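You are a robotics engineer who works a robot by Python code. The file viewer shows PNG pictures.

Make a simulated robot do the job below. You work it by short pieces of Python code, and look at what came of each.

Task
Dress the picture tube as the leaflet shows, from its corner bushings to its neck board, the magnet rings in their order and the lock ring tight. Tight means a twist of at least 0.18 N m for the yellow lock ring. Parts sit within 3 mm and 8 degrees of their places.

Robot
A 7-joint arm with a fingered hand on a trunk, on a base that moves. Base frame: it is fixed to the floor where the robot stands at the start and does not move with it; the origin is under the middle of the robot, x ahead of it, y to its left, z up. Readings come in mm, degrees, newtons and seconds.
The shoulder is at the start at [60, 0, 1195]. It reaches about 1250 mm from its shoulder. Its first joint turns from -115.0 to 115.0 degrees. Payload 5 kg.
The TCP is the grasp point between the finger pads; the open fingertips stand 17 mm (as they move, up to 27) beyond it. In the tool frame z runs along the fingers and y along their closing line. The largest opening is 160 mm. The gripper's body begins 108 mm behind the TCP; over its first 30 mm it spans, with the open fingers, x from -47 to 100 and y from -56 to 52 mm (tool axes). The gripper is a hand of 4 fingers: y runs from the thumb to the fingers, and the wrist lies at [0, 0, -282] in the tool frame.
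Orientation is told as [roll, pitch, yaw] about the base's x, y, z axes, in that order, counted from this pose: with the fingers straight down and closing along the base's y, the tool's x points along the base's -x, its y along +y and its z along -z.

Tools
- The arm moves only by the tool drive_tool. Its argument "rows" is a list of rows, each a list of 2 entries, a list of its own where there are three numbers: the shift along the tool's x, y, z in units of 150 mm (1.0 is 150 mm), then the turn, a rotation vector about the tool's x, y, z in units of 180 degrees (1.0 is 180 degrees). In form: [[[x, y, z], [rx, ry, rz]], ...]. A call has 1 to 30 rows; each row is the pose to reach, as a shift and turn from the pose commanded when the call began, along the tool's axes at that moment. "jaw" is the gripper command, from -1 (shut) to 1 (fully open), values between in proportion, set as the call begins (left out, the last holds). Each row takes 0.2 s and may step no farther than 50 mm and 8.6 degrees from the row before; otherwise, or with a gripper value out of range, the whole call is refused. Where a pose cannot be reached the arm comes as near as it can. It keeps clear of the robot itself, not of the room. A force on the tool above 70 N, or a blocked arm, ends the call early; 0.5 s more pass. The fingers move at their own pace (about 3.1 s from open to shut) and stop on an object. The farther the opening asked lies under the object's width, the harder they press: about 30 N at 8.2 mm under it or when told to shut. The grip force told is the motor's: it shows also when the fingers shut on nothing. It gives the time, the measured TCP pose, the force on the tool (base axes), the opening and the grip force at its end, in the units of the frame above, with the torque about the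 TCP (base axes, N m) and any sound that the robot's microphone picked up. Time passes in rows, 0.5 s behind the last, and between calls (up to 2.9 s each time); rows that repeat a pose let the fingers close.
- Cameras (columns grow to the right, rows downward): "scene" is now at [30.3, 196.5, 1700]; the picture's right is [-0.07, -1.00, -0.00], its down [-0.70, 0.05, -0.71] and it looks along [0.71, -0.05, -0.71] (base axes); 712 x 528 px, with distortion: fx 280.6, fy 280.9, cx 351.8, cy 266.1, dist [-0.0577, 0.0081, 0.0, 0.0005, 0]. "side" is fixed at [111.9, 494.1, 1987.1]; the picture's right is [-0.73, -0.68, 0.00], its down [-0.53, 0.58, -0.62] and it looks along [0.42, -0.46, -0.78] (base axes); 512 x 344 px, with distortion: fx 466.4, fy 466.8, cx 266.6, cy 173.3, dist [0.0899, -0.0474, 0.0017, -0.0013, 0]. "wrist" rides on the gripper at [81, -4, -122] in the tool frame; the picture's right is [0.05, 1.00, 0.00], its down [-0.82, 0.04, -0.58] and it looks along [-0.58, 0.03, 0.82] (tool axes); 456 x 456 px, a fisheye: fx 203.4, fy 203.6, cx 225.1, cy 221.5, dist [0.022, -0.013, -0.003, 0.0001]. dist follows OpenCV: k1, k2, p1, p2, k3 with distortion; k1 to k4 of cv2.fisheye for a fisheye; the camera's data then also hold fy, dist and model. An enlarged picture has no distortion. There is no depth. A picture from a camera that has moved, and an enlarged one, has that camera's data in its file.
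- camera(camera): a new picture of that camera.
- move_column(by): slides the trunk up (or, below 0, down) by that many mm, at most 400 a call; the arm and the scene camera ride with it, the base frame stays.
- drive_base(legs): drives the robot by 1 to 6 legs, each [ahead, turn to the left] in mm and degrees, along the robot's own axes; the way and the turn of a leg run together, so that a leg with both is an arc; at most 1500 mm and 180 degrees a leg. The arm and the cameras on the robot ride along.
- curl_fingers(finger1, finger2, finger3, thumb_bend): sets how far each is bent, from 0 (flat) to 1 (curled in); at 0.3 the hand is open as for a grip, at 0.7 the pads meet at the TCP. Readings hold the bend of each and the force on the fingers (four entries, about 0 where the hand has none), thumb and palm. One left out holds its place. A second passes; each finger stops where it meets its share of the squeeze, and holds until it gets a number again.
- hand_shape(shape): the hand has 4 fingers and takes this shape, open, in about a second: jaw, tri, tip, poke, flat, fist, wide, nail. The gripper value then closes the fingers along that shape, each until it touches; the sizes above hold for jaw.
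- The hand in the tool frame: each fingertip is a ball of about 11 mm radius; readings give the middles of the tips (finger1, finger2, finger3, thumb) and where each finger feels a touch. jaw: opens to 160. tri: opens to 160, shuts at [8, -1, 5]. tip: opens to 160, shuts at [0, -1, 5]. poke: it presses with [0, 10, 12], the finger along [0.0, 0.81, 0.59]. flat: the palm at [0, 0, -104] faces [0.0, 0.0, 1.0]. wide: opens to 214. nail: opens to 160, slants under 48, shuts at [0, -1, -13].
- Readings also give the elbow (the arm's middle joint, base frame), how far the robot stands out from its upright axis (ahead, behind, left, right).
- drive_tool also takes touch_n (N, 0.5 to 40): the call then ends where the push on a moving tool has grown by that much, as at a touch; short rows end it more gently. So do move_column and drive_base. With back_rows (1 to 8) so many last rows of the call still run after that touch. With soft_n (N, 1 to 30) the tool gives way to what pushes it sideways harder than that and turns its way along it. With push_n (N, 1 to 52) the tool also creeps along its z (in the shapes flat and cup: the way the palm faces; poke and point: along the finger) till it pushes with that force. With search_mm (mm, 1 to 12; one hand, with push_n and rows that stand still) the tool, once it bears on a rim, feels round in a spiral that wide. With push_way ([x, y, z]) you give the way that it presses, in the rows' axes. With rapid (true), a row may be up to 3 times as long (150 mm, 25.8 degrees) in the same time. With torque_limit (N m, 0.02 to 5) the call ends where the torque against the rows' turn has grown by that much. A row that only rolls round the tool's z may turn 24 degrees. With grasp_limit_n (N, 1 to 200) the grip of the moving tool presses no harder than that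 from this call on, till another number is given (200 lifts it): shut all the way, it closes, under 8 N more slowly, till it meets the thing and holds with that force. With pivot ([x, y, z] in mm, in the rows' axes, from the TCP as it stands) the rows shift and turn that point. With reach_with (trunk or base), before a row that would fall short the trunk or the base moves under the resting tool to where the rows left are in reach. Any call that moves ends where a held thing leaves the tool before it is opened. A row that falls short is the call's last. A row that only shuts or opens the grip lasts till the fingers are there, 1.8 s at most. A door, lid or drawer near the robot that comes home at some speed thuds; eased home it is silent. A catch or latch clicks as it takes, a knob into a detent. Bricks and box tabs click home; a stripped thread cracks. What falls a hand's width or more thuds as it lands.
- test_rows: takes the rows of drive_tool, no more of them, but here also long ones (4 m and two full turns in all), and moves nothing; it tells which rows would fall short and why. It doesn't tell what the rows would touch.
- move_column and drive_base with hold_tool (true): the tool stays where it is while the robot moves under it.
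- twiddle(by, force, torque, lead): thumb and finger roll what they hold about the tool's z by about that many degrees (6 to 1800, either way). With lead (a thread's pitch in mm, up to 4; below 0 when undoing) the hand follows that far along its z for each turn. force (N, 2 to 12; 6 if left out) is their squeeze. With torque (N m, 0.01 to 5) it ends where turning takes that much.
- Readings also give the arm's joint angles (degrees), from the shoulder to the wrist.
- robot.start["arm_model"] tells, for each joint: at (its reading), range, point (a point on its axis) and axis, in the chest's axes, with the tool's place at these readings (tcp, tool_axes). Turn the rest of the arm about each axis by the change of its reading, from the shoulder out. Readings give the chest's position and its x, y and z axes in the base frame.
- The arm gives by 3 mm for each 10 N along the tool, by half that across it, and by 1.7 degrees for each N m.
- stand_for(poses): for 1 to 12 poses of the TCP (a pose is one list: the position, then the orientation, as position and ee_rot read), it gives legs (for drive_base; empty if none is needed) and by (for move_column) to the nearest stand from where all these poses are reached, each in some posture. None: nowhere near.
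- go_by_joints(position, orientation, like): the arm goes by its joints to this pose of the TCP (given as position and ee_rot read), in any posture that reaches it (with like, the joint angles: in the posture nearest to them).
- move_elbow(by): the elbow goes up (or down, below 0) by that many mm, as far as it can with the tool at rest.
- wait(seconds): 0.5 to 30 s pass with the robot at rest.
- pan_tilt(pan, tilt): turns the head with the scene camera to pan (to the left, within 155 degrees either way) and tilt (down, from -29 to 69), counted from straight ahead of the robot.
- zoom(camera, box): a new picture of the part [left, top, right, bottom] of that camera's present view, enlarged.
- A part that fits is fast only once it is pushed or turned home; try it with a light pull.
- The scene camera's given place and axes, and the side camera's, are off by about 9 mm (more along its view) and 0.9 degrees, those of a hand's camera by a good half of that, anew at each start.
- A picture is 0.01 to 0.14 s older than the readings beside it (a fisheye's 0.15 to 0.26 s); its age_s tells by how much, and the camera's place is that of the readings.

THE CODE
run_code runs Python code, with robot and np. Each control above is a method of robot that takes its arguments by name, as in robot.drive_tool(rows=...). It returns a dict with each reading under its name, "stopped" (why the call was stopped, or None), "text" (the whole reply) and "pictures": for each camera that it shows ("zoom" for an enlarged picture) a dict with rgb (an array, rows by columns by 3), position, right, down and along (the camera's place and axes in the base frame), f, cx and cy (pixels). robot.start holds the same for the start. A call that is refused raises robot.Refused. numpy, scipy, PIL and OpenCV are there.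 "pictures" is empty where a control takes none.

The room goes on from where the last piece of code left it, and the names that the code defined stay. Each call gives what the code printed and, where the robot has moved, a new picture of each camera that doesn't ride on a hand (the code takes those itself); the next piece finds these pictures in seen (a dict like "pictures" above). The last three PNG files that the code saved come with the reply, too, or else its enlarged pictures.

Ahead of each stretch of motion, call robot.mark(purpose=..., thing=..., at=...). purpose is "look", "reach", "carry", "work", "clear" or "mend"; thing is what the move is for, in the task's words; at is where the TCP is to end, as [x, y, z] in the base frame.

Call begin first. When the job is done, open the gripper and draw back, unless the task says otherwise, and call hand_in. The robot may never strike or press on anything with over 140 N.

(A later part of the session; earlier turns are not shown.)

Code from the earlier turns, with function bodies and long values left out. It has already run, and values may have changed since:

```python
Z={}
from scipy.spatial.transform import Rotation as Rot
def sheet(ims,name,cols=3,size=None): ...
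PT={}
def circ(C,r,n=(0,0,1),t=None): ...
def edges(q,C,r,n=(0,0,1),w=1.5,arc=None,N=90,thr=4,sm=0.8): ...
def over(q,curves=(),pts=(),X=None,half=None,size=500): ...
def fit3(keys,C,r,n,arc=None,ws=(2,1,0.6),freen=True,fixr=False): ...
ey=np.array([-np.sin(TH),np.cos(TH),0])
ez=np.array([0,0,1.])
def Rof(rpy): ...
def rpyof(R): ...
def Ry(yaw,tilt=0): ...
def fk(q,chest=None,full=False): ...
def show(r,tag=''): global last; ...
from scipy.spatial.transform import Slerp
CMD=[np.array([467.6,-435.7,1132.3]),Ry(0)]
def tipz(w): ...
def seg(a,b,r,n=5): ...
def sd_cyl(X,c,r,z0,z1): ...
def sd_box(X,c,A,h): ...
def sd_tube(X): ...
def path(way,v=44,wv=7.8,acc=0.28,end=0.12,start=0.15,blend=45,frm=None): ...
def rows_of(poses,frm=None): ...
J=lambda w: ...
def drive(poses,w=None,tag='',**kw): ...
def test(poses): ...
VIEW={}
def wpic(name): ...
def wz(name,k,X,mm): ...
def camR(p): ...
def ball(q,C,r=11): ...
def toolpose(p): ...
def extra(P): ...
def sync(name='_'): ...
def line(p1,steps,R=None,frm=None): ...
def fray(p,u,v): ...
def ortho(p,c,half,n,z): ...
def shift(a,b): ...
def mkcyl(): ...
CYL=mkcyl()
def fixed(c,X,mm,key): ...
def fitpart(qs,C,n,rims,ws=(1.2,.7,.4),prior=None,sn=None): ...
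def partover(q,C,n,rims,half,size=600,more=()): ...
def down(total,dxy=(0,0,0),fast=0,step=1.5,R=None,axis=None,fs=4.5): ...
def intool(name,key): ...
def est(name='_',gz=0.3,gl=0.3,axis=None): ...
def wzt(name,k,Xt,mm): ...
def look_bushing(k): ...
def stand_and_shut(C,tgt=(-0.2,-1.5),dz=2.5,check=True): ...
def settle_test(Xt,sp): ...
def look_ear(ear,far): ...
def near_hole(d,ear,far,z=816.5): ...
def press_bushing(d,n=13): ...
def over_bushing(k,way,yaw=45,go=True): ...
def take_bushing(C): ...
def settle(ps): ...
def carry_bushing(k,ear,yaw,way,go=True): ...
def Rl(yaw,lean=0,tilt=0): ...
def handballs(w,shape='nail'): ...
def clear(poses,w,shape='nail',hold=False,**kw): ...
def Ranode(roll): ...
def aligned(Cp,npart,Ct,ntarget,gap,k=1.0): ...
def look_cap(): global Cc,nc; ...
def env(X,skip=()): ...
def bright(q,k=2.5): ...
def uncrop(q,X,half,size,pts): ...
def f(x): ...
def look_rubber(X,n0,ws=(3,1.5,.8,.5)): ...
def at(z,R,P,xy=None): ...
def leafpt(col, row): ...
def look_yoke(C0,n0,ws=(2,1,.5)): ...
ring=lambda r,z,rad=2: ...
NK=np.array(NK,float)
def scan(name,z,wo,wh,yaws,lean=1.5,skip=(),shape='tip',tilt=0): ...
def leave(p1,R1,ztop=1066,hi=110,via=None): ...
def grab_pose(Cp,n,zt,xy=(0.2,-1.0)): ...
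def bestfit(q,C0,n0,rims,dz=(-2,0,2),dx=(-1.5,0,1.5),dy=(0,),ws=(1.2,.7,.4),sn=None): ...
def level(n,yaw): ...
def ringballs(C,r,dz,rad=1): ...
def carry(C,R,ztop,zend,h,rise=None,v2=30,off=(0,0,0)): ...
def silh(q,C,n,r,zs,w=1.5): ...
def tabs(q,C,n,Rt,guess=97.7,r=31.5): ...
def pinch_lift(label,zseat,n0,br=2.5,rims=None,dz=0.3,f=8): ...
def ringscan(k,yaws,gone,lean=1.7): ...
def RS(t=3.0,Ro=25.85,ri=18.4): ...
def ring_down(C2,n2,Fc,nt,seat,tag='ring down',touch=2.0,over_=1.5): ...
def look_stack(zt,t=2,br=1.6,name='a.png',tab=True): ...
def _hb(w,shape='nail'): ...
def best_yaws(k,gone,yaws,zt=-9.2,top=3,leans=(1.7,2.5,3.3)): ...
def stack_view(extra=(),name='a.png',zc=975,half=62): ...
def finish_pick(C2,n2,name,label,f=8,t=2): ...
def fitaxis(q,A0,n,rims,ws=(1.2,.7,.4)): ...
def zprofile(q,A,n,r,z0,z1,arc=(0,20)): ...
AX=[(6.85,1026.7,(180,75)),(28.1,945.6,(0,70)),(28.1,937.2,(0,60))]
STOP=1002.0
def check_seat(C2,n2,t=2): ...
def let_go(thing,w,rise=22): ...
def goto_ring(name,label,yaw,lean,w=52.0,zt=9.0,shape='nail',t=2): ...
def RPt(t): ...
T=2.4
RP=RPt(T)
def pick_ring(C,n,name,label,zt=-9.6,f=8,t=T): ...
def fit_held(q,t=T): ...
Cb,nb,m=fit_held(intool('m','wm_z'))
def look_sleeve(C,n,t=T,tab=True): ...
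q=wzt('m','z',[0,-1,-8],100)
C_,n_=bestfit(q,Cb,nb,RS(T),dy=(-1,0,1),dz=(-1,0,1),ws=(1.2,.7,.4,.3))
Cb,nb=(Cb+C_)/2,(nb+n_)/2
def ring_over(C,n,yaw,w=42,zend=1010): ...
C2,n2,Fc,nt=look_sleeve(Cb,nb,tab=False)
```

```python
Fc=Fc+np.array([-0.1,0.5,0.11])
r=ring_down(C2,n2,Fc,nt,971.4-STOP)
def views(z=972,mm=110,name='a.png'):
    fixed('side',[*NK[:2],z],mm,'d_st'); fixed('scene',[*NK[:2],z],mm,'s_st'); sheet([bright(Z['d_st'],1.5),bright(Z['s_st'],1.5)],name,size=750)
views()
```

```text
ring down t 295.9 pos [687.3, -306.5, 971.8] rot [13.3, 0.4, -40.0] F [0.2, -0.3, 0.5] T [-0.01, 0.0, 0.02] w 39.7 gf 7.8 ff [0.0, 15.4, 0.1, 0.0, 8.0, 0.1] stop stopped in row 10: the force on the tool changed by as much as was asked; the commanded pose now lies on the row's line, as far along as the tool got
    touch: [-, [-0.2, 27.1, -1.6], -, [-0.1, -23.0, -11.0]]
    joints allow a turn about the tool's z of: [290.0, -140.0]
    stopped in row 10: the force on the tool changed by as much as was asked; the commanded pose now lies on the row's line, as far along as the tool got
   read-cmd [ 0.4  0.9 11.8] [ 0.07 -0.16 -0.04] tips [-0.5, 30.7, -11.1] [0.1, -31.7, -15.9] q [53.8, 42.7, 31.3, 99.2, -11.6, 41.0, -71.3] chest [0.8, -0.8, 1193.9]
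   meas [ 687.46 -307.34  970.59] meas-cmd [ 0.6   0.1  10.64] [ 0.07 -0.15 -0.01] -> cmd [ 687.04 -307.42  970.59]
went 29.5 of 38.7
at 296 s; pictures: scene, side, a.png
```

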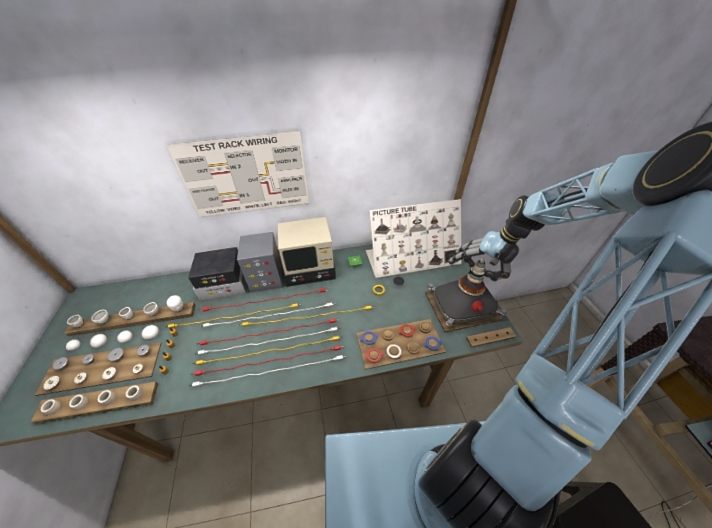

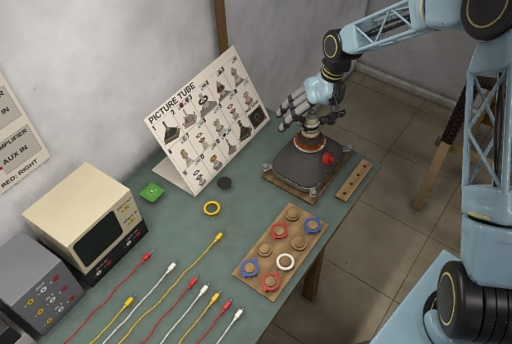

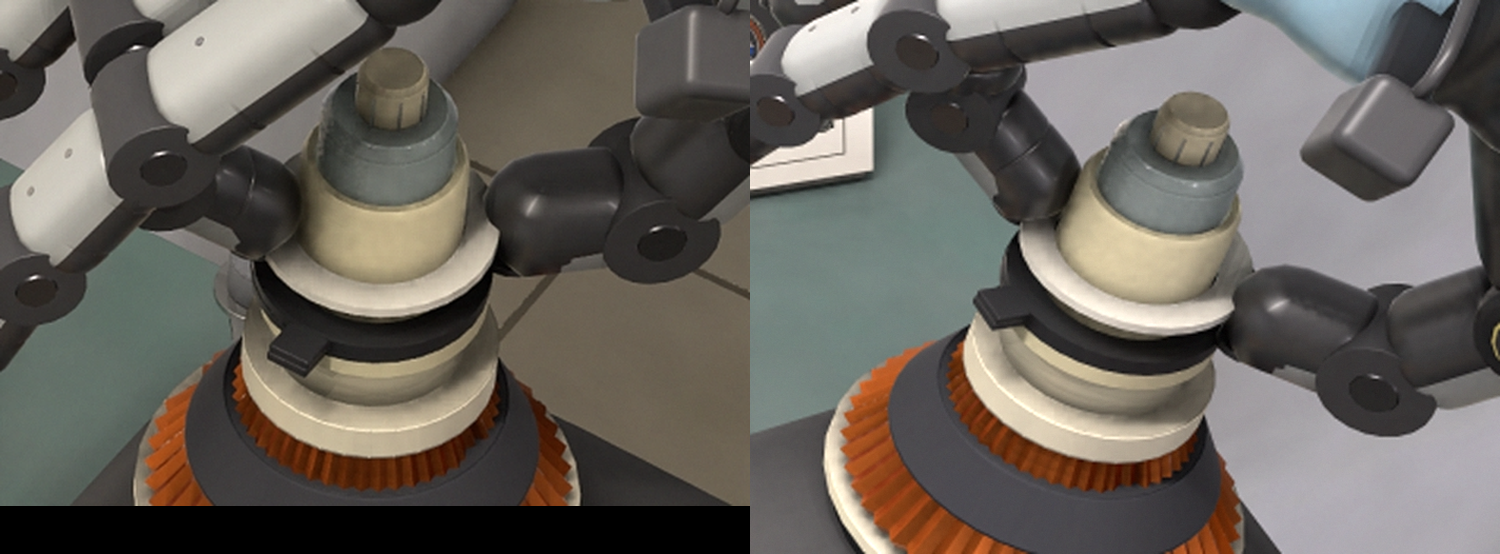

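```python
def let_go(thing,w,rise=22,first=0.8):
    robot.mark(purpose='clear',thing=thing,at=(CMD[0]+[0,0,rise]).round().tolist())
    return drive(line(CMD[0]+[0,0,rise],[first,1,2,4,7,7]),w=w,tag='let go',grasp_limit_n=30)
r=let_go('first white spacer ring',58,first=1.2)
est('m'); views()
```

```text
let go t 297.4 pos [688.1, -306.5, 994.6] rot [13.3, 0.3, -40.0] F [-0.3, 0.3, -0.1] T [0.01, 0.03, 0.02] w 58.1 gf 0.1 ff [0.0, 0.0, 0.1, 0.0, 0.2, 0.0] stop None
    joints allow a turn about the tool's z of: [290.0, -140.0]
   read-cmd [1.1 0.9 2. ] [-0.01 -0.21 -0.03] tips [-0.3, 39.1, -3.7] [-0.1, -40.4, -7.5] q [54.3, 41.1, 32.1, 98.9, -10.8, 42.8, -71.5] chest [0.7, -0.8, 1194.0]
   meas [ 687.82 -307.66  993.58] meas-cmd [ 0.78 -0.24  0.98] [-0.02 -0.27 -0.07] -> cmd [ 687.28 -307.49  992.89]
at 297 s; pictures: scene, side, a.png
```

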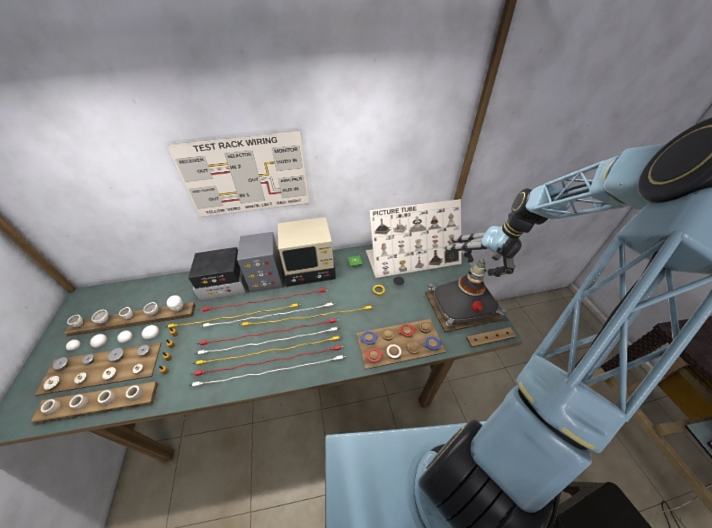

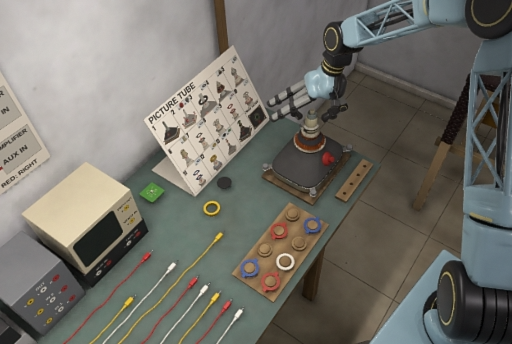

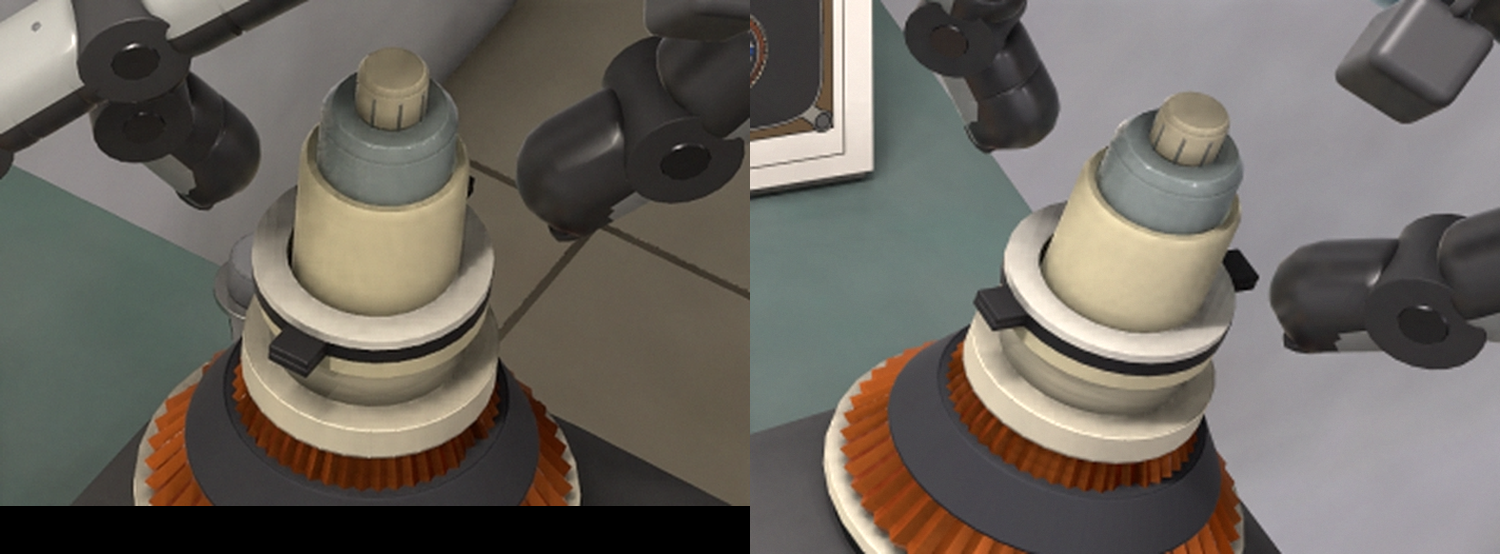

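```python
CYL['seat_rings']=(NK,25.9,963,971.5)
for s in (1,-1): CYL['seat_tab%d'%s]=(NK+s*ey*30,6,963,969)
def ringrow(k,gone,yaws,zt=-6.2,lean=1.7):
    for y in yaws:
        R=Rl(y,lean); p=PT[k]-R@np.array([0,-0.3,zt]); sk=[k,'ped_'+k,'pedb_'+k,'table','ringboard']+gone
        a=clear((p,R),50,'nail',skip=sk,n=2); b=clear((p+[0,0,6],R),42,'nail',hold=True,skip=sk+['ped'],n=1)
        print(k,y,[x[:3] for x in a],'| relaxed',b[0][:3])
ringrow('red1',[],range(-58,-21,4)); ringrow('red2',['red1'],range(-46,-21,4)); ringrow('white2',['red1','red2'],[-90,-85,-80,-75,0,10,20,30,40,50]); ringrow('blue1',['red1','red2','white2'],[-60,-50,-40,-30,40,50]); ringrow('blue2',['red1','red2','white2','blue1'],[-60,-50,-40,-30])
```

```text
red1 -58 [(4.6, 'fingers', 'ped_black2'), (5.4, 'fingers', 'pedb_black2')] | relaxed (14.3, 'fingers', 'blue2tab1')
red1 -54 [(6.3, 'fingers', 'blue2tab1'), (6.9, 'fingers', 'ped_black2')] | relaxed (13.4, 'fingers', 'blue2tab1')
red1 -50 [(6.1, 'fingers', 'blue2tab1'), (8.5, 'fingers', 'blue2')] | relaxed (13.2, 'fingers', 'blue2tab1')
red1 -46 [(6.7, 'fingers', 'blue2tab1'), (6.8, 'fingers', 'blue2')] | relaxed (13.7, 'fingers', 'blue2')
red1 -42 [(5.8, 'fingers', 'blue2'), (8.3, 'fingers', 'blue2tab1')] | relaxed (12.9, 'fingers', 'blue2')
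red1 -38 [(5.3, 'fingers', 'blue2'), (10.2, 'fingers', 'ped_blue2')] | relaxed (12.5, 'fingers', 'blue2')
red1 -34 [(5.3, 'fingers', 'blue2'), (10.3, 'fingers', 'ped_blue2')] | relaxed (12.5, 'fingers', 'blue2')
red1 -30 [(6.0, 'fingers', 'blue2'), (11.0, 'fingers', 'ped_blue2')] | relaxed (13.1, 'fingers', 'blue2')
red1 -26 [(7.2, 'fingers', 'blue2'), (11.7, 'fingers', 'ped_white1')] | relaxed (14.1, 'fingers', 'blue2')
red1 -22 [(8.5, 'fingers', 'ped_white1'), (9.0, 'fingers', 'blue2')] | relaxed (10.2, 'idle', 'blue1')
red2 -46 [(11.1, 'fingers', 'blue1'), (12.9, 'pinch', 'blue1')] | relaxed (0.6, 'idle', 'blue1')
red2 -42 [(13.6, 'fingers', 'blue1'), (15.0, 'pinch', 'blue1')] | relaxed (2.9, 'idle', 'blue1tab1')
red2 -38 [(15.7, 'fingers', 'white2'), (16.2, 'fingers', 'blue1')] | relaxed (3.4, 'idle', 'blue1tab1')
red2 -34 [(12.5, 'fingers', 'white2'), (15.0, 'pinch', 'white2')] | relaxed (5.4, 'idle', 'blue1tab1')
red2 -30 [(9.5, 'fingers', 'white2'), (12.6, 'pinch', 'white2')] | relaxed (8.6, 'idle', 'blue1tab1')
red2 -26 [(6.6, 'fingers', 'white2'), (10.4, 'pinch', 'white2')] | relaxed (11.1, 'fingers', 'white2')
red2 -22 [(3.6, 'fingers', 'white2'), (8.3, 'pinch', 'white2')] | relaxed (8.9, 'fingers', 'white2')
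white2 -90 [(5.7, 'fingers', 'ped_black1'), (6.4, 'fingers', 'pedb_black1')] | relaxed (17.6, 'idle', 'blue1tab-1')
white2 -85 [(5.3, 'fingers', 'ped_black1'), (5.8, 'fingers', 'pedb_black1')] | relaxed (11.0, 'idle', 'blue1tab-1')
white2 -80 [(5.3, 'fingers', 'ped_black1'), (5.8, 'fingers', 'pedb_black1')] | relaxed (5.0, 'idle', 'blue1tab-1')
white2 -75 [(5.6, 'fingers', 'ped_black1'), (6.3, 'fingers', 'pedb_black1')] | relaxed (-1.2, 'idle', 'blue1')
white2 0 [(-0.0, 'fingers', 'pedb_black2'), (0.5, 'fingers', 'ped_black2')] | relaxed (-4.4, 'idle', 'blue1')
white2 10 [(-0.0, 'fingers', 'pedb_black2'), (0.2, 'fingers', 'ped_black2')] | relaxed (12.8, 'idle', 'blue1')
white2 20 [(0.1, 'fingers', 'pedb_black2'), (1.3, 'fingers', 'ped_black2')] | relaxed (28.6, 'idle', 'blue1')
white2 30 [(4.2, 'fingers', 'ped_black2'), (4.6, 'fingers', 'pedb_black2')] | relaxed (44.2, 'idle', 'blue1')
white2 40 [(10.5, 'fingers', 'ped_black2'), (12.7, 'fingers', 'ped_red1')] | relaxed (57.6, 'fingers', 'blue2tab1')
white2 50 [(10.2, 'fingers', 'ped_red1'), (12.9, 'fingers', 'pedb_red1')] | relaxed (66.7, 'fingers', 'blue2tab1')
blue1 -60 [(3.7, 'fingers', 'ped_red2'), (3.9, 'fingers', 'pedb_red2')] | relaxed (13.5, 'idle', 'cable1')
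blue1 -50 [(9.4, 'fingers', 'ped_red2'), (12.4, 'fingers', 'pedb_red2')] | relaxed (16.6, 'idle', 'cable1')
blue1 -40 [(10.4, 'fingers', 'ped_white2'), (13.1, 'fingers', 'pedb_white2')] | relaxed (23.7, 'idle', 'cable2')
blue1 -30 [(10.9, 'fingers', 'ped_white2'), (13.7, 'fingers', 'pedb_white2')] | relaxed (33.2, 'idle', 'cable2')
blue1 40 [(10.5, 'fingers', 'ped_black1'), (13.2, 'fingers', 'pedb_black1')] | relaxed (80.2, 'fingers', 'plug')
blue1 50 [(17.9, 'fingers', 'ped_black1'), (20.1, 'pinch', 'ped_black1')] | relaxed (72.2, 'fingers', 'plug')
blue2 -60 [(5.8, 'idle', 'ped_red1'), (7.4, 'idle', 'pedb_red1')] | relaxed (61.9, 'idle', 'seat_earNL')
blue2 -50 [(2.5, 'idle', 'pedb_red1'), (3.2, 'idle', 'ped_red1')] | relaxed (72.9, 'idle', 'seat_earNL')
blue2 -40 [(6.0, 'idle', 'ped_red1'), (7.7, 'idle', 'pedb_red1')] | relaxed (70.0, 'pinch', 'tubeboard')
blue2 -30 [(4.3, 'idle', 'ped_red1'), (5.0, 'idle', 'pedb_red1')] | relaxed (64.3, 'pinch', 'tubeboard')
at 297 s; pictures: none, as the robot has not moved
```

```python
def pick_ring(C,n,name,label,zt=-6.2,f=8,t=T):
    d=grab_pose(C,n,zt,(0.0,-0.55))
    p0=CMD[0].copy(); ss=np.cumsum([4,5,4,1.8,.7]); ss=ss/ss[-1]
    r=drive([(p0+np.array([*(d[:2]*min(1,.6*(i+1))),d[2]*s]),CMD[1]) for i,s in enumerate(ss)],tag='down to ring',touch_n=2.5)
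    pt,Rt=est('m',gz=1 if r['stopped'] else .3)
    q=wzt('m','z',[0,-1,-8],100); C2,n2=bestfit(q,[0,-0.5,zt],n,RP,dy=(-1,1),dz=(-1,0,1,2),sn=.5)
    partover(bright(q,1.5),C2,n2,RP,48,900).save('b.png')
    if not(-8<C2[2]<-4.6 and abs(C2[0])<1.6 and np.degrees(np.arccos(n2@n))<2): print('NOT PINCHED'); return None
    return finish_pick(name,label,f,t)
def finish_pick(name,label,f=8,t=T):
    r=drive([(CMD[0].copy(),CMD[1])],tag='pinch',jaw=-1,grasp_limit_n=f)
    robot.mark(purpose='carry',thing=label,at=[687,-306,968])
    r=drive(settle(line(CMD[0]+[0,0,26],[4,9,9,4])),tag='lift')
    pt,Rt=est('m'); q=wzt('m','z',[0,-1,-8],100)
    C3,n3,m=fit_held(q,t); print('tabs',tabs(q,C3,n3,Rt))
    for k in list(CYL):
        if k.startswith(name): CYL.pop(k)
    return C3,n3
Cm,nm,q=goto_ring('red1','first red magnet ring',-42,1.7,w=53.5,t=T)
H=pick_ring(Cm,nm,'red1','first red magnet ring')
```

```text
17 [(10.4, 'pinch', 'neck', 0), (12.1, 'pinch', 'spigot', 0), (13.0, 'pinch', 'seat_sleeve', 0)]
to red1 t 300.9 pos [582.8, -50.8, 788.8] rot [1.5, 0.0, -42.1] F [-0.3, 0.3, 0.4] T [0.0, 0.0, 0.0] w 52.1 gf 0.0 ff [0.1, 0.1, 0.0, 0.1, 0.0, 0.0] stop None
    joints allow a turn about the tool's z of: [290.0, -180.0]
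   read-cmd [-0.7  0.4  1.5] [-0.15  0.13 -0.1 ] tips [0.5, 37.3, -6.6] [-0.1, -39.2, -10.2] q [13.9, 46.1, 8.7, 123.0, -26.0, 11.6, -30.2] chest [0.9, -0.6, 1194.0]
   meas [582.44 -51.25 787.48] meas-cmd [-1.1  -0.04  0.18] [-0.12  0.15 -0.12] -> cmd [583.21 -51.22 787.35]
fit [-0.11  0.62 10.01] [ 0.001  0.029 -1.   ] res 0.033 found 0.84
exp [-0.52 -0.32  9.13] world [583.5 -50.6 777.4] tabs [97.7 97.6]
down to ring t 302.4 pos [583.1, -50.3, 772.6] rot [1.5, 0.0, -42.1] F [-0.5, 0.7, -0.5] T [0.01, -0.02, -0.02] w 52.1 gf 0.1 ff [0.0, 0.0, 0.0, 0.1, 0.0, 0.0] stop None
    joints allow a turn about the tool's z of: [290.0, -180.0]
   read-cmd [-1.3 -0.2  1.4] [-0.12  0.1  -0.08] tips [0.5, 37.3, -6.6] [-0.1, -39.2, -10.2] q [12.9, 47.9, 7.8, 122.2, -26.1, 10.3, -29.8] chest [0.8, -0.6, 1194.0]
   meas [583.01 -50.85 771.67] meas-cmd [-1.38 -0.78  0.49] [-0.1   0.08 -0.04] -> cmd [583.98 -50.31 771.33]
fit [-0.4  -0.95 -6.67] [ 0.001  0.028 -1.   ] res 0.031 found 0.84
pinch t 303.3 pos [583.2, -50.2, 773.0] rot [1.5, 0.0, -42.1] F [-0.3, -0.3, 1.0] T [0.01, -0.01, -0.02] w 45.5 gf 5.2 ff [0.1, 1.2, 0.1, 0.0, 1.0, 0.1] stop None
    mean force: [0.34, 0.16, 0.59]
    touch: [-, [-0.7, 25.0, -5.5], -, [1.5, -25.8, -6.8]]
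    joints allow a turn about the tool's z of: [290.0, -180.0]
   read-cmd [-0.8  0.1  1.7] [-0.1   0.09 -0.07] tips [-0.6, 31.8, -11.5] [1.0, -35.5, -11.3] q [12.9, 47.9, 7.8, 122.2, -26.1, 10.3, -29.9] chest [0.8, -0.6, 1194.0]
lift t 304.6 pos [583.7, -50.2, 797.9] rot [1.5, 0.0, -42.1] F [-0.7, -0.8, 0.4] T [0.02, -0.02, 0.01] w 40.3 gf 5.4 ff [0.1, 7.7, 0.0, 0.0, 3.9, 0.1] stop None
    touch: [-, [-0.9, 24.3, -2.1], -, [0.2, -24.6, -8.9]]
    joints allow a turn about the tool's z of: [290.0, -180.0]
   read-cmd [-0.3  0.1  0.6] [-0.1   0.09 -0.07] tips [0.5, 30.3, -11.0] [0.4, -34.4, -14.8] q [14.3, 45.0, 9.4, 123.2, -25.7, 12.5, -30.4] chest [1.0, -0.7, 1194.0]
   meas [583.58 -51.28 796.61] meas-cmd [-0.4  -0.98 -0.72] [-0.11  0.14 -0.05] -> cmd [583.86 -50.6  797.12]
held [-0.36  0.63 -6.76] [ 0.016  0.119 -0.993] res 0.039 found 0.77
tabs [95.8 95.5]
at 305 s; pictures: scene, side, b.png, a.png
```

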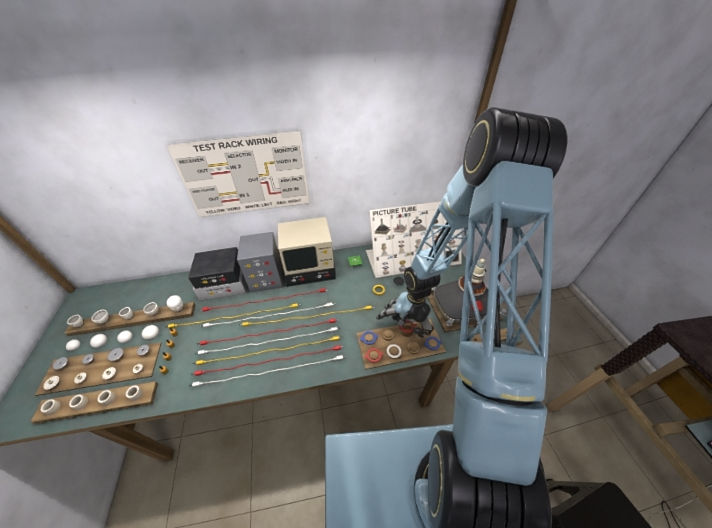

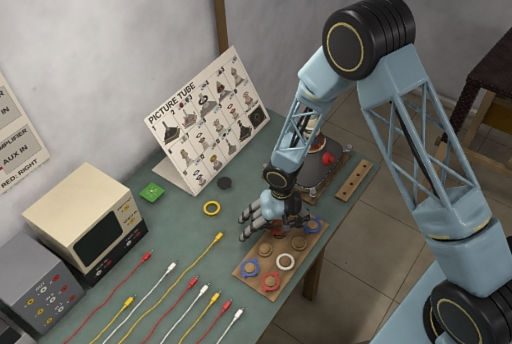

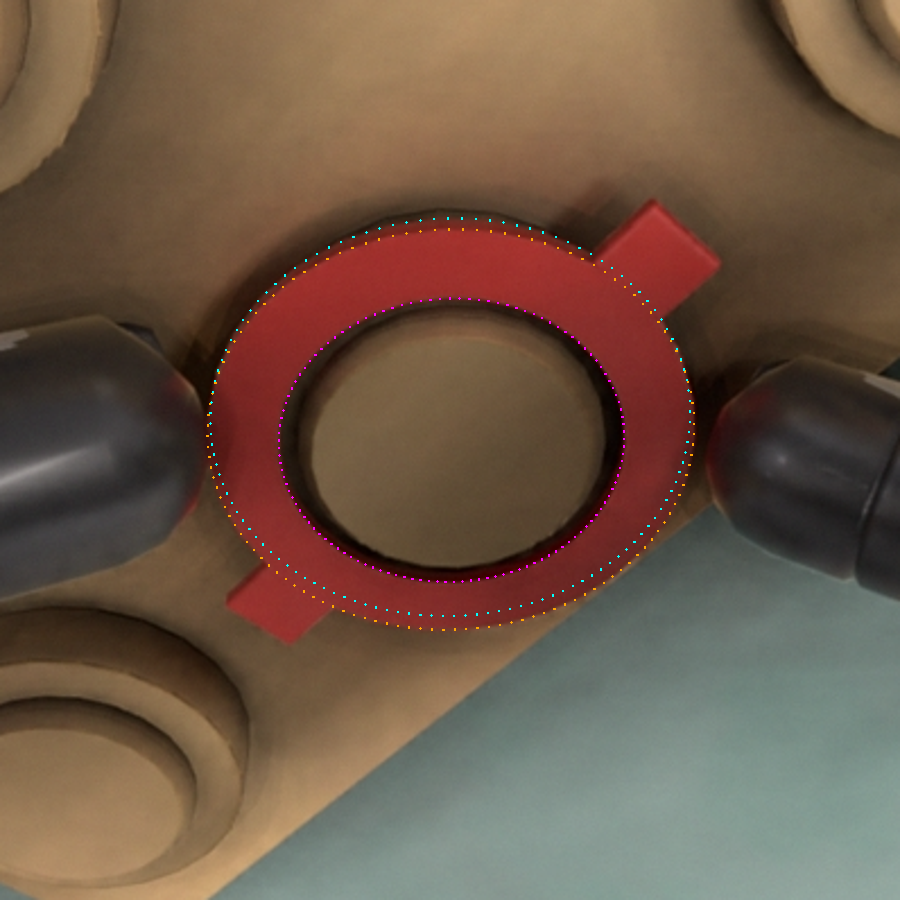

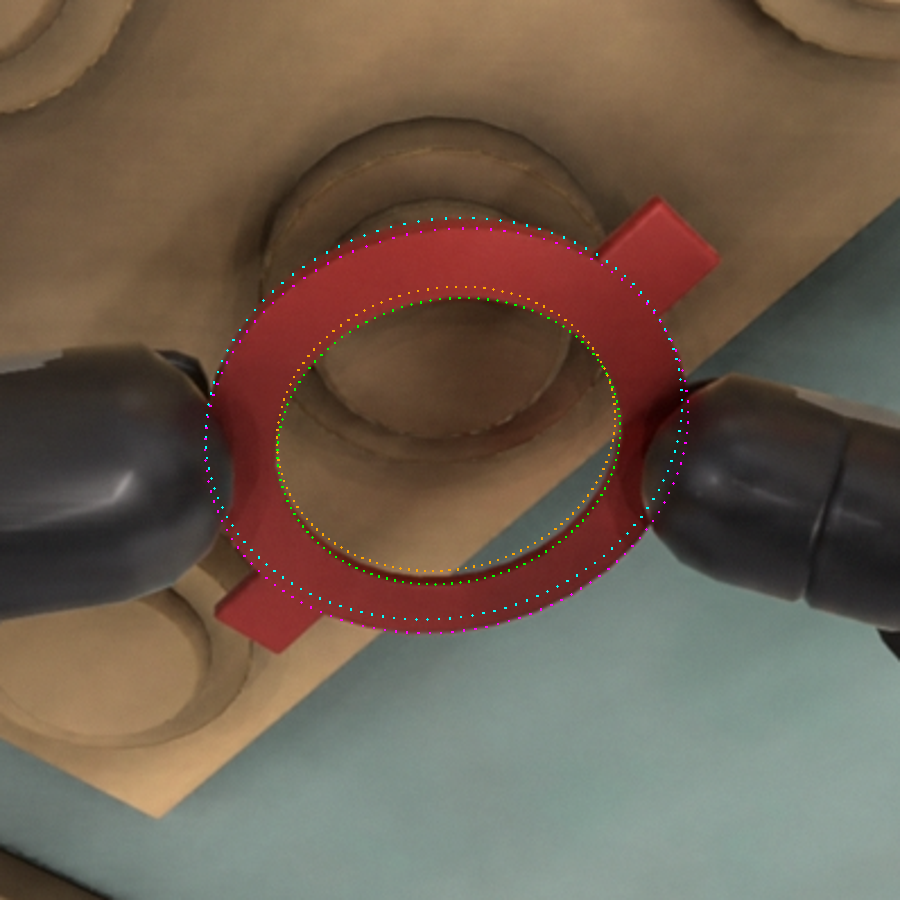

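```python
Cb,nb=bestfit(intool('m','wm_z'),H[0],H[1],RS(2),dz=(-.7,0,.7),dx=(-.7,0,.7),ws=(.7,.4,.3))
r=ring_over(Cb,nb,-40.2)
C2,n2,Fc,nt=look_sleeve(Cb,nb,t=2)
```

```text
fit [-0.06  0.61 -7.16] [ 0.015  0.12  -0.993] res 0.050 found 0.88
20 [(3.9, 'held', 'neck', 80), (5.3, 'pinch', 'neck', 82), (6.7, 'held', 'seat_sleeve', 82), (8.7, 'pinch', 'seat_sleeve', 82), (11.0, 'held', 'spigot', 77), (11.1, 'pinch', 'spigot', 79)]
ring over sleeve t 308.9 pos [687.5, -306.3, 1003.4] rot [6.8, 0.8, -40.3] F [-0.4, -0.6, 0.4] T [0.0, 0.0, 0.01] w 38.0 gf 4.6 ff [0.0, 9.4, 0.0, 0.0, 9.7, 0.1] stop None
    touch: [-, [-1.3, 21.6, -2.5], -, [-0.5, -25.0, -2.6]]
    joints allow a turn about the tool's z of: [290.0, -140.0]
   read-cmd [0.2 0.2 0.6] [-0.07  0.01 -0.15] tips [0.5, 28.3, -11.9] [-0.6, -33.4, -13.8] q [49.2, 39.7, 28.8, 97.2, -15.4, 46.9, -65.6] chest [0.9, -0.8, 1193.6]
   meas [ 687.66 -306.98 1002.52] meas-cmd [ 0.31 -0.5  -0.31] [-0.09  0.03 -0.09] -> cmd [ 687.44 -306.63 1002.73]
fit [ 0.4   0.09 -6.25] [ 0.074  0.06  -0.995] res 0.088 found 0.73
pose offset [-0.11  0.51  0.06] ring top z 1008.8
picture offset [ 0.05 -0.6  -0.07] ring top z 1010.1
res 0.077 tabs [96.2 89.9] tilt 4.7
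stack [(971.4, 40), (974.3, 17), (989.8, 65), (992.3, 26)]
at 309 s; pictures: scene, side, b.png
```

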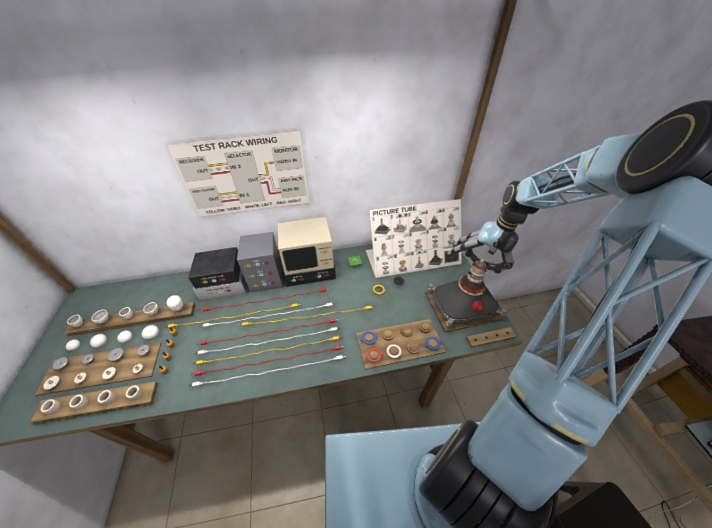

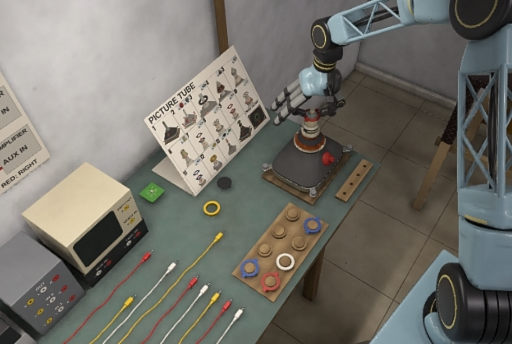

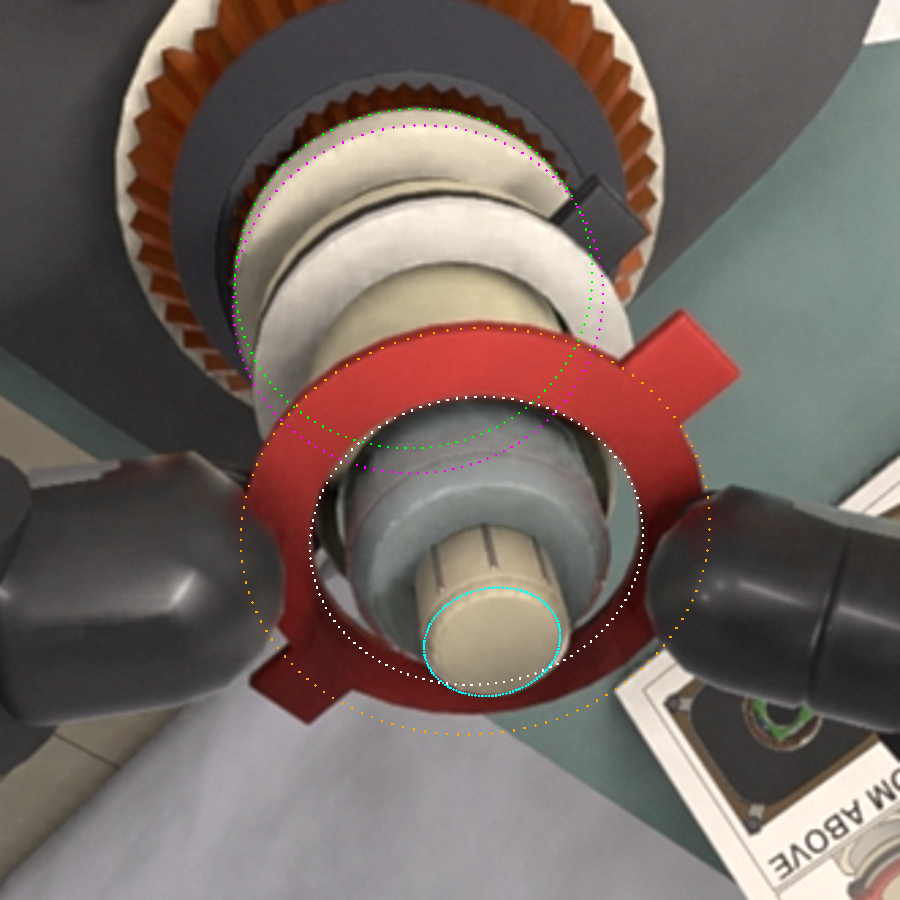

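```python
def remeasure(C0,n0,t=2,tab=True):
    pt,Rt=VIEW['m']['tool']; nt=Rt.T@ez; q=intool('m','wm_z')
    rims=[(25.85,-t,(0,28)),(18.4,0,(0,75)),(25.85,-t,(-50,14)),(25.85,-t,(50,10)),(25.85,0,(140,12)),(25.85,0,(-150,15))]
    C2,n2=bestfit(q,C0,n0,rims,dz=(-1,0,1),dx=(-1,0,1),dy=(-1,0,1),ws=(1.2,.7,.4,.3),sn=3)
    A0=Rt.T@(np.array([*NK[:2],1000])-pt); A1,e=fitaxis(q,A0,nt,AX,ws=(1.5,1,.6,.4))
    for nm_,Y in (('pose',A0),('picture',A1)): k=(C2-Y)@nt; print(nm_,'offset',(Y+nt*k-C2).round(2),'ring top z',round(1000+k,1))
    print('tabs',tabs(q,C2,n2,Rt) if tab else '','tilt',np.degrees(np.arccos(n2@nt)).round(1))
    over(bright(q,1.5),[circ(A1+nt*(z-1000),r_,nt) for r_,z,_ in AX]+[circ(C2,25.85,n2),circ(C2,18.4,n2)],[],A1-nt*12,56,900).save('b.png')
    return C2,n2,(A1*2+A0+nt*((A1-A0)@nt))/3+nt*(STOP-1000),nt
C2,n2,Fc,nt=remeasure([0,-1.5,-4],[0,0,-1])
```

```text
fit [ 0.12  0.03 -4.26] [-0.005  0.055 -0.998] res 0.039 found 0.82
pose offset [0.14 0.33 0.04] ring top z 1006.9
picture offset [ 0.31 -0.77 -0.09] ring top z 1008.1
tabs [96.6 95.4] tilt 3.7
at 309 s; pictures: b.png
```

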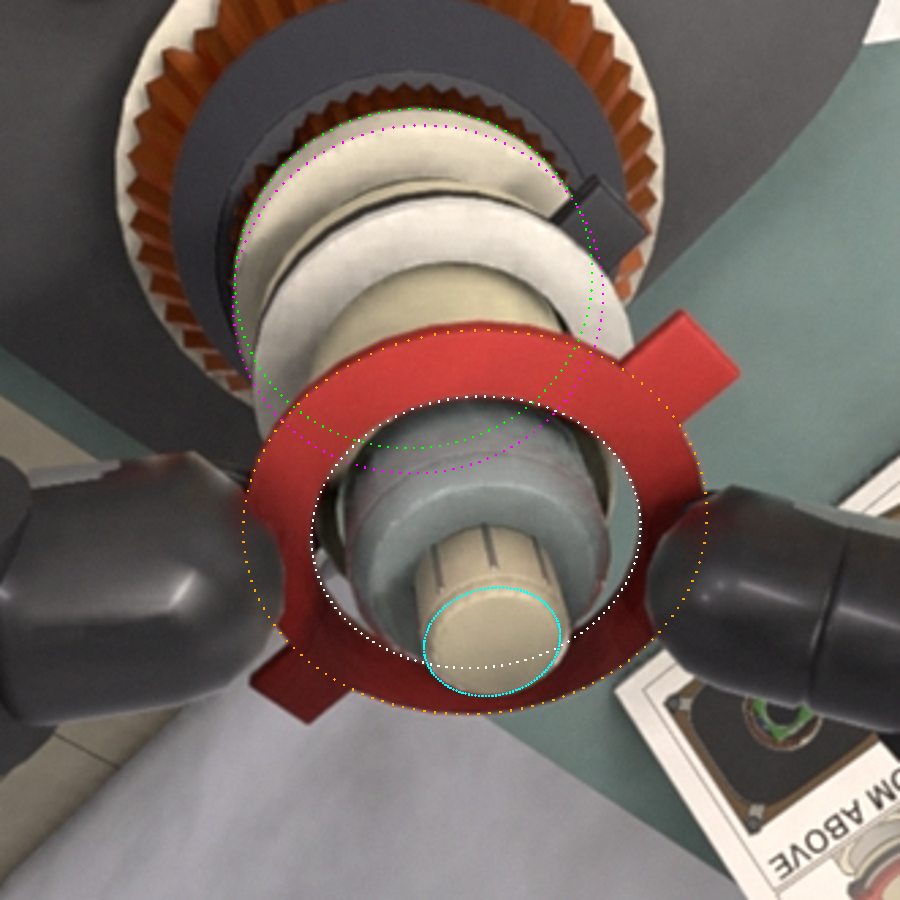

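```python
est('m',gz=0,gl=0); q=wzt('m','z',[0,-1,10],130)
C2b,n2b,Fc,nt=remeasure(C2,n2)
def ring_down(C2,n2,Fc,nt,seat,tag='ring down',touch=2.0,over_=0.5,dyaw=0):
    k=(C2-Fc)@nt; p1,R1=aligned(C2,n2,Fc,nt,k); tot=k-seat; z0=CMD[0][2]
    Wc=p1+R1@C2; R1=Rot.from_euler('z',dyaw,degrees=True).as_matrix()@R1; p1=Wc-R1@C2
    ds=[1.0,2.6]
    while ds[-1]<tot+over_-.3:
        d=ds[-1]; st=2.5 if d<k+1 else (4.8 if d<tot-13 else (2.6 if d<tot-5 else 1.4)); ds.append(min(d+st,tot+over_))
    sl=Slerp([0,1],Rot.from_matrix([CMD[1],R1])); p0=CMD[0].copy()
    r=drive([(p0+(p1-p0)*min(1,(i+1)/2)-ez*d,sl(min(1,(i+1)/2)).as_matrix()) for i,d in enumerate(ds)],tag=tag,touch_n=touch)
    pt,Rt=est('m',gz=1 if r['stopped'] else .3); print('went %.1f of %.1f'%(p1[2]-CMD[0][2],tot)); return tot-(p1[2]-CMD[0][2])
left=ring_down(C2b,n2b,Fc,nt,973.4-STOP,dyaw=1.5); views()
```

```text
meas [ 687.66 -306.98 1002.52] meas-cmd [ 0.22 -0.35 -0.21] [-0.07  0.03 -0.07] -> cmd [ 687.44 -306.63 1002.73]
fit [ 0.01  0.01 -4.09] [-0.002  0.054 -0.999] res 0.044 found 0.82
pose offset [0.25 0.34 0.04] ring top z 1006.7
picture offset [ 0.42 -0.76 -0.08] ring top z 1007.9
tabs [96.5 95.4] tilt 3.7
ring down t 312.2 pos [687.7, -305.7, 970.3] rot [3.1, -0.3, -38.6] F [-0.8, 0.0, 0.9] T [-0.02, -0.01, 0.02] w 38.3 gf 5.2 ff [0.0, 10.5, 0.0, 0.1, 10.7, 0.0] stop stopped in row 14: the force on the tool changed by as much as was asked; the commanded pose now lies on the row's line, as far along as the tool got
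    touch: [-, [0.5, 23.7, -1.9], -, [0.6, -23.8, -4.1]]
    joints allow a turn about the tool's z of: [290.0, -140.0]
    stopped in row 14: the force on the tool changed by as much as was asked; the commanded pose now lies on the row's line, as far along as the tool got
   read-cmd [0.9 1.2 2.6] [-0.2  -0.08  0.11] tips [0.5, 28.3, -11.9] [-0.6, -33.4, -13.8] q [45.5, 41.4, 25.5, 97.9, -19.6, 44.4, -63.1] chest [0.8, -0.8, 1193.6]
   meas [ 688.14 -306.44  969.47] meas-cmd [1.35 0.5  1.78] [-0.14 -0.05  0.13] -> cmd [ 687.19 -306.78  969.47]
went 33.2 of 34.5
at 312 s; pictures: scene, side, b.png, a.png
```

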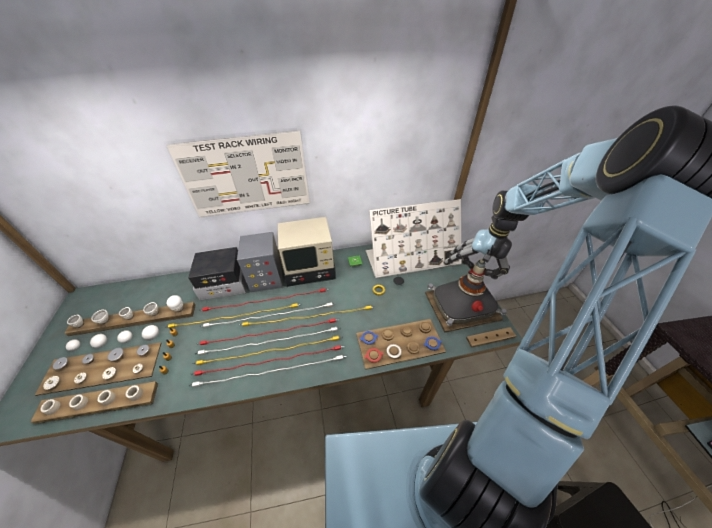

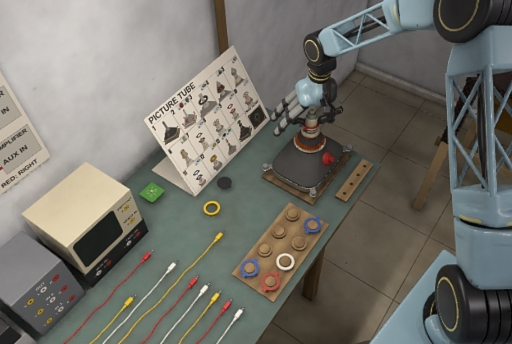

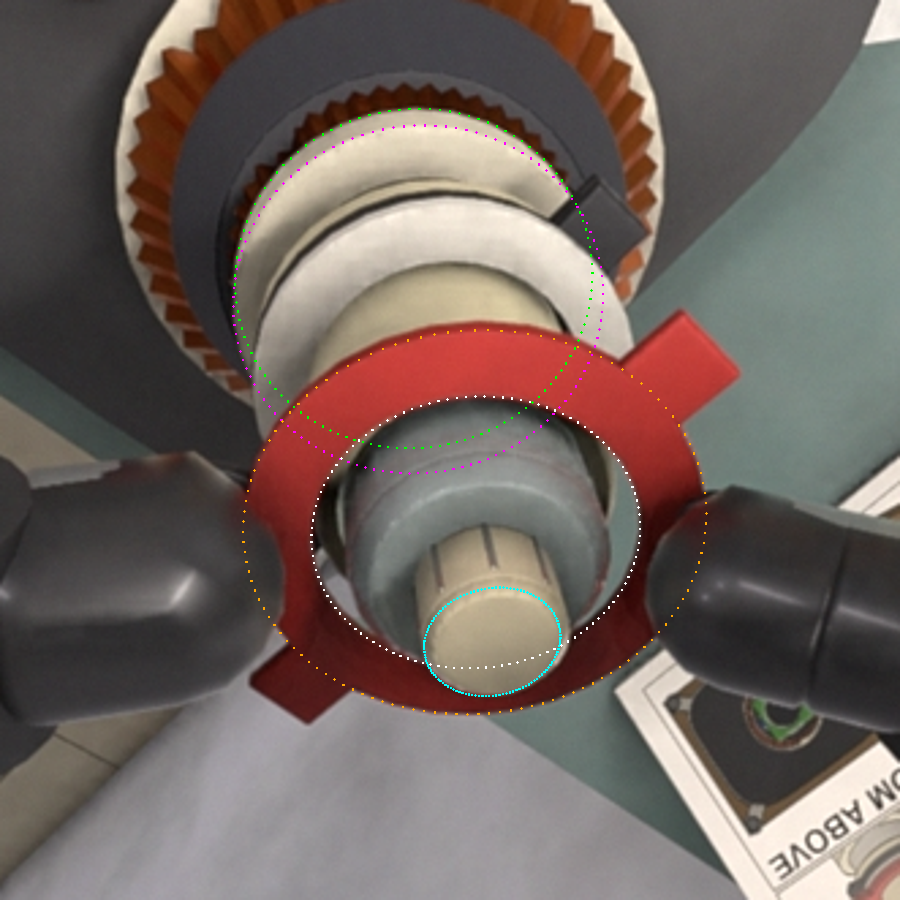

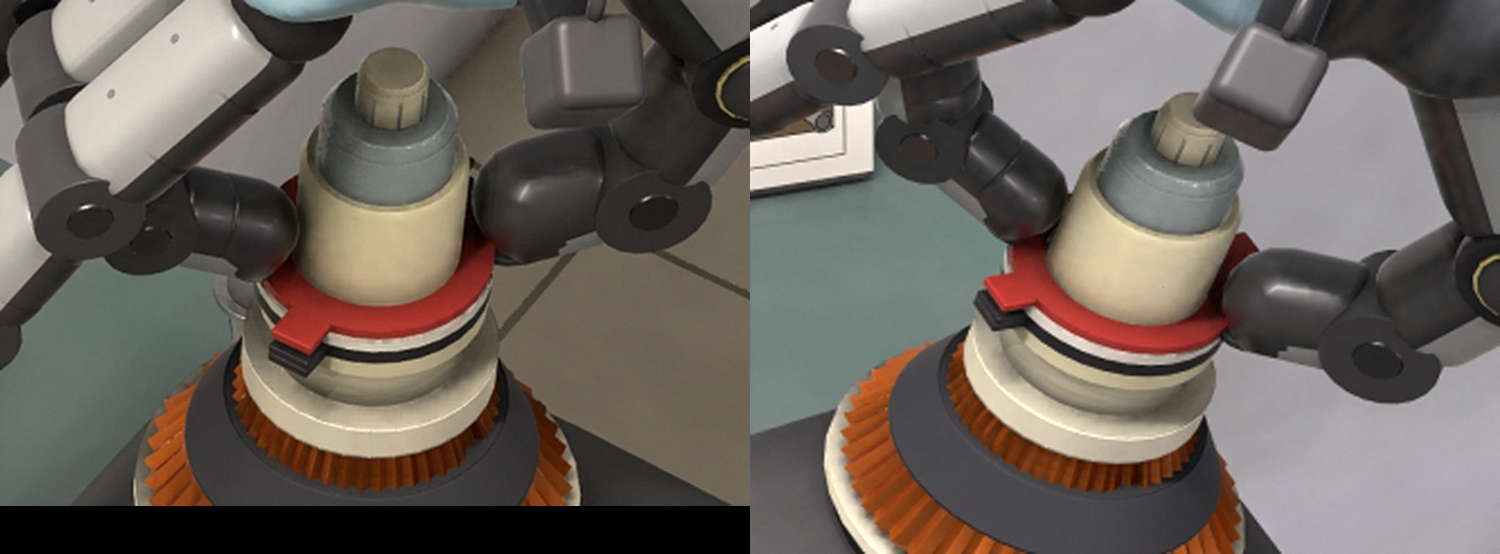

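```python
r=let_go('first red magnet ring',58,first=0.3); est('m'); views(name='c.png')
CYL['seat_rings']=(NK,25.9,963,974)
for s in (1,-1): CYL['seat_tab%d'%s]=(NK+s*ey*30,6,963,974)
def pick_ring(C,n,name,label,zt=-5.4,f=8,t=2):
    d=grab_pose(C,n,zt,(0.0,-0.4))
    p0=CMD[0].copy(); ss=np.cumsum([4,5,4,1.8,.7]); ss=ss/ss[-1]
    r=drive([(p0+np.array([*(d[:2]*min(1,.6*(i+1))),d[2]*s]),CMD[1]) for i,s in enumerate(ss)],tag='down to ring',touch_n=2.5)
    pt,Rt=est('m',gz=1 if r['stopped'] else .3)
    q=wzt('m','z',[0,-1,-8],100); C2,n2=bestfit(q,[0,-0.5,zt],n,RPt(t),dy=(-1,1),dz=(-1,0,1,2),sn=.5)
    partover(bright(q,1.5),C2,n2,RPt(t),48,900).save('b.png')
    if not(-7.6<C2[2]<-4.0 and abs(C2[0])<1.6 and np.degrees(np.arccos(n2@n))<2): print('NOT PINCHED'); return None
    return finish_pick(name,label,f,t)
Cm,nm,q=goto_ring('red2','second red magnet ring',-34,2.5,w=53.5,t=2)
H=pick_ring(Cm,nm,'red2','second red magnet ring')
```

```text
let go t 314.5 pos [688.4, -304.9, 992.2] rot [3.1, -0.3, -38.6] F [0.3, 0.2, -0.1] T [0.01, 0.02, 0.0] w 57.9 gf 0.1 ff [0.0, 0.0, 0.1, 0.0, 0.0, 0.1] stop None
    joints allow a turn about the tool's z of: [290.0, -140.0]
   read-cmd [1.2 1.9 0.7] [-0.17 -0.07  0.08] tips [-0.3, 38.9, -4.1] [0.1, -41.3, -6.0] q [45.9, 39.8, 26.2, 97.6, -18.7, 46.2, -63.7] chest [1.0, -0.9, 1193.6]
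   meas [ 688.37 -305.99  991.64] meas-cmd [1.18 0.8  0.18] [-0.13 -0.1   0.12] -> cmd [ 687.54 -306.54  991.52]
20 [(10.3, 'pinch', 'neck', 0), (13.0, 'pinch', 'red2', 103), (13.9, 'pinch', 'seat_sleeve', 0)]
to red2 t 318.6 pos [491.7, 86.7, 788.9] rot [2.8, 0.4, -33.9] F [0.6, 0.2, -0.2] T [-0.03, 0.02, -0.01] w 52.5 gf 0.0 ff [0.1, 0.0, 0.1, 0.0, 0.0, 0.0] stop None
    joints allow a turn about the tool's z of: [360.0, -290.0]
   read-cmd [-0.7  0.6  1.6] [0.47 0.16 0.1 ] tips [0.4, 37.2, -6.5] [0.0, -39.3, -8.8] q [-6.8, 43.1, 3.4, 134.9, -34.3, 0.4, -12.4] chest [0.1, -0.1, 1195.1]
   meas [491.71  86.06 788.4 ] meas-cmd [-0.68 -0.02  1.1 ] [0.4  0.14 0.06] -> cmd [492.19  86.08 787.63]
fit [-1.07 -0.77  9.36] [-0.033  0.055 -0.998] res 0.047 found 0.79
exp [-0.41 -0.9   9.7 ] world [492.6  85.2 778.6] tabs [99.4 97.4]
down to ring t 320.0 pos [492.0, 85.6, 774.8] rot [2.8, 0.3, -33.9] F [-0.2, 0.3, 0.0] T [-0.03, 0.03, 0.02] w 52.5 gf 0.1 ff [0.0, 0.1, 0.1, 0.0, 0.0, 0.0] stop None
    joints allow a turn about the tool's z of: [310.0, -220.0]
   read-cmd [-1.2 -0.1  1.9] [0.34 0.05 0.09] tips [0.4, 37.2, -6.5] [0.0, -39.3, -8.8] q [-8.1, 45.1, 2.0, 134.3, -34.1, -1.2, -12.4] chest [0.1, -0.1, 1195.1]
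   meas [492.21  85.28 773.73] meas-cmd [-1.02 -0.45  0.85] [0.31 0.08 0.06] -> cmd [492.92  85.59 773.13]
fit [ 0.81 -0.11 -4.69] [-0.004  0.048 -0.999] res 0.037 found 0.85
pinch t 321.5 pos [492.2, 86.8, 775.6] rot [2.6, 0.2, -34.0] F [-0.3, -0.3, 1.4] T [-0.05, 0.02, 0.0] w 39.3 gf 7.5 ff [0.0, 6.1, 0.0, 0.0, 8.6, 0.0] stop None
    mean force: [-0.06, -0.04, 0.94]
    touch: [-, [5.5, 22.8, -1.2], -, [-0.1, -26.7, -4.0]]
    joints allow a turn about the tool's z of: [310.0, -220.0]
   read-cmd [-0.7  1.2  2.5] [ 0.05  0.07 -0.02] tips [-0.5, 29.2, -11.3] [0.6, -35.2, -14.8] q [-8.1, 45.0, 2.0, 134.3, -34.1, -1.1, -12.4] chest [0.1, -0.1, 1195.1]
lift t 322.8 pos [493.2, 87.6, 801.3] rot [2.7, 0.2, -34.1] F [-0.4, -0.8, -0.3] T [-0.02, -0.01, -0.03] w 37.3 gf 8.1 ff [0.0, 6.6, 0.1, 0.0, 11.1, 0.0] stop None
    touch: [-, [3.9, 24.0, -1.6], -, [0.6, -26.9, -2.3]]
    joints allow a turn about the tool's z of: [300.0, -210.0]
   read-cmd [0.3 2.  2.2] [ 0.14  0.01 -0.13] tips [-0.4, 28.5, -10.7] [0.6, -35.2, -14.8] q [-5.7, 41.6, 4.7, 135.3, -34.2, 1.8, -12.7] chest [0.1, -0.1, 1195.1]
   meas [492.84  86.45 799.67] meas-cmd [-0.08  0.85  0.54] [ 0.13  0.04 -0.03] -> cmd [492.9   85.85 799.29]
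held [  3.57  -1.11 -10.22] [-0.101  0.027 -0.995] res 0.117 found 0.69
tabs [105.9  99.6]
at 323 s; pictures: scene, side, c.png, b.png, a.png
```

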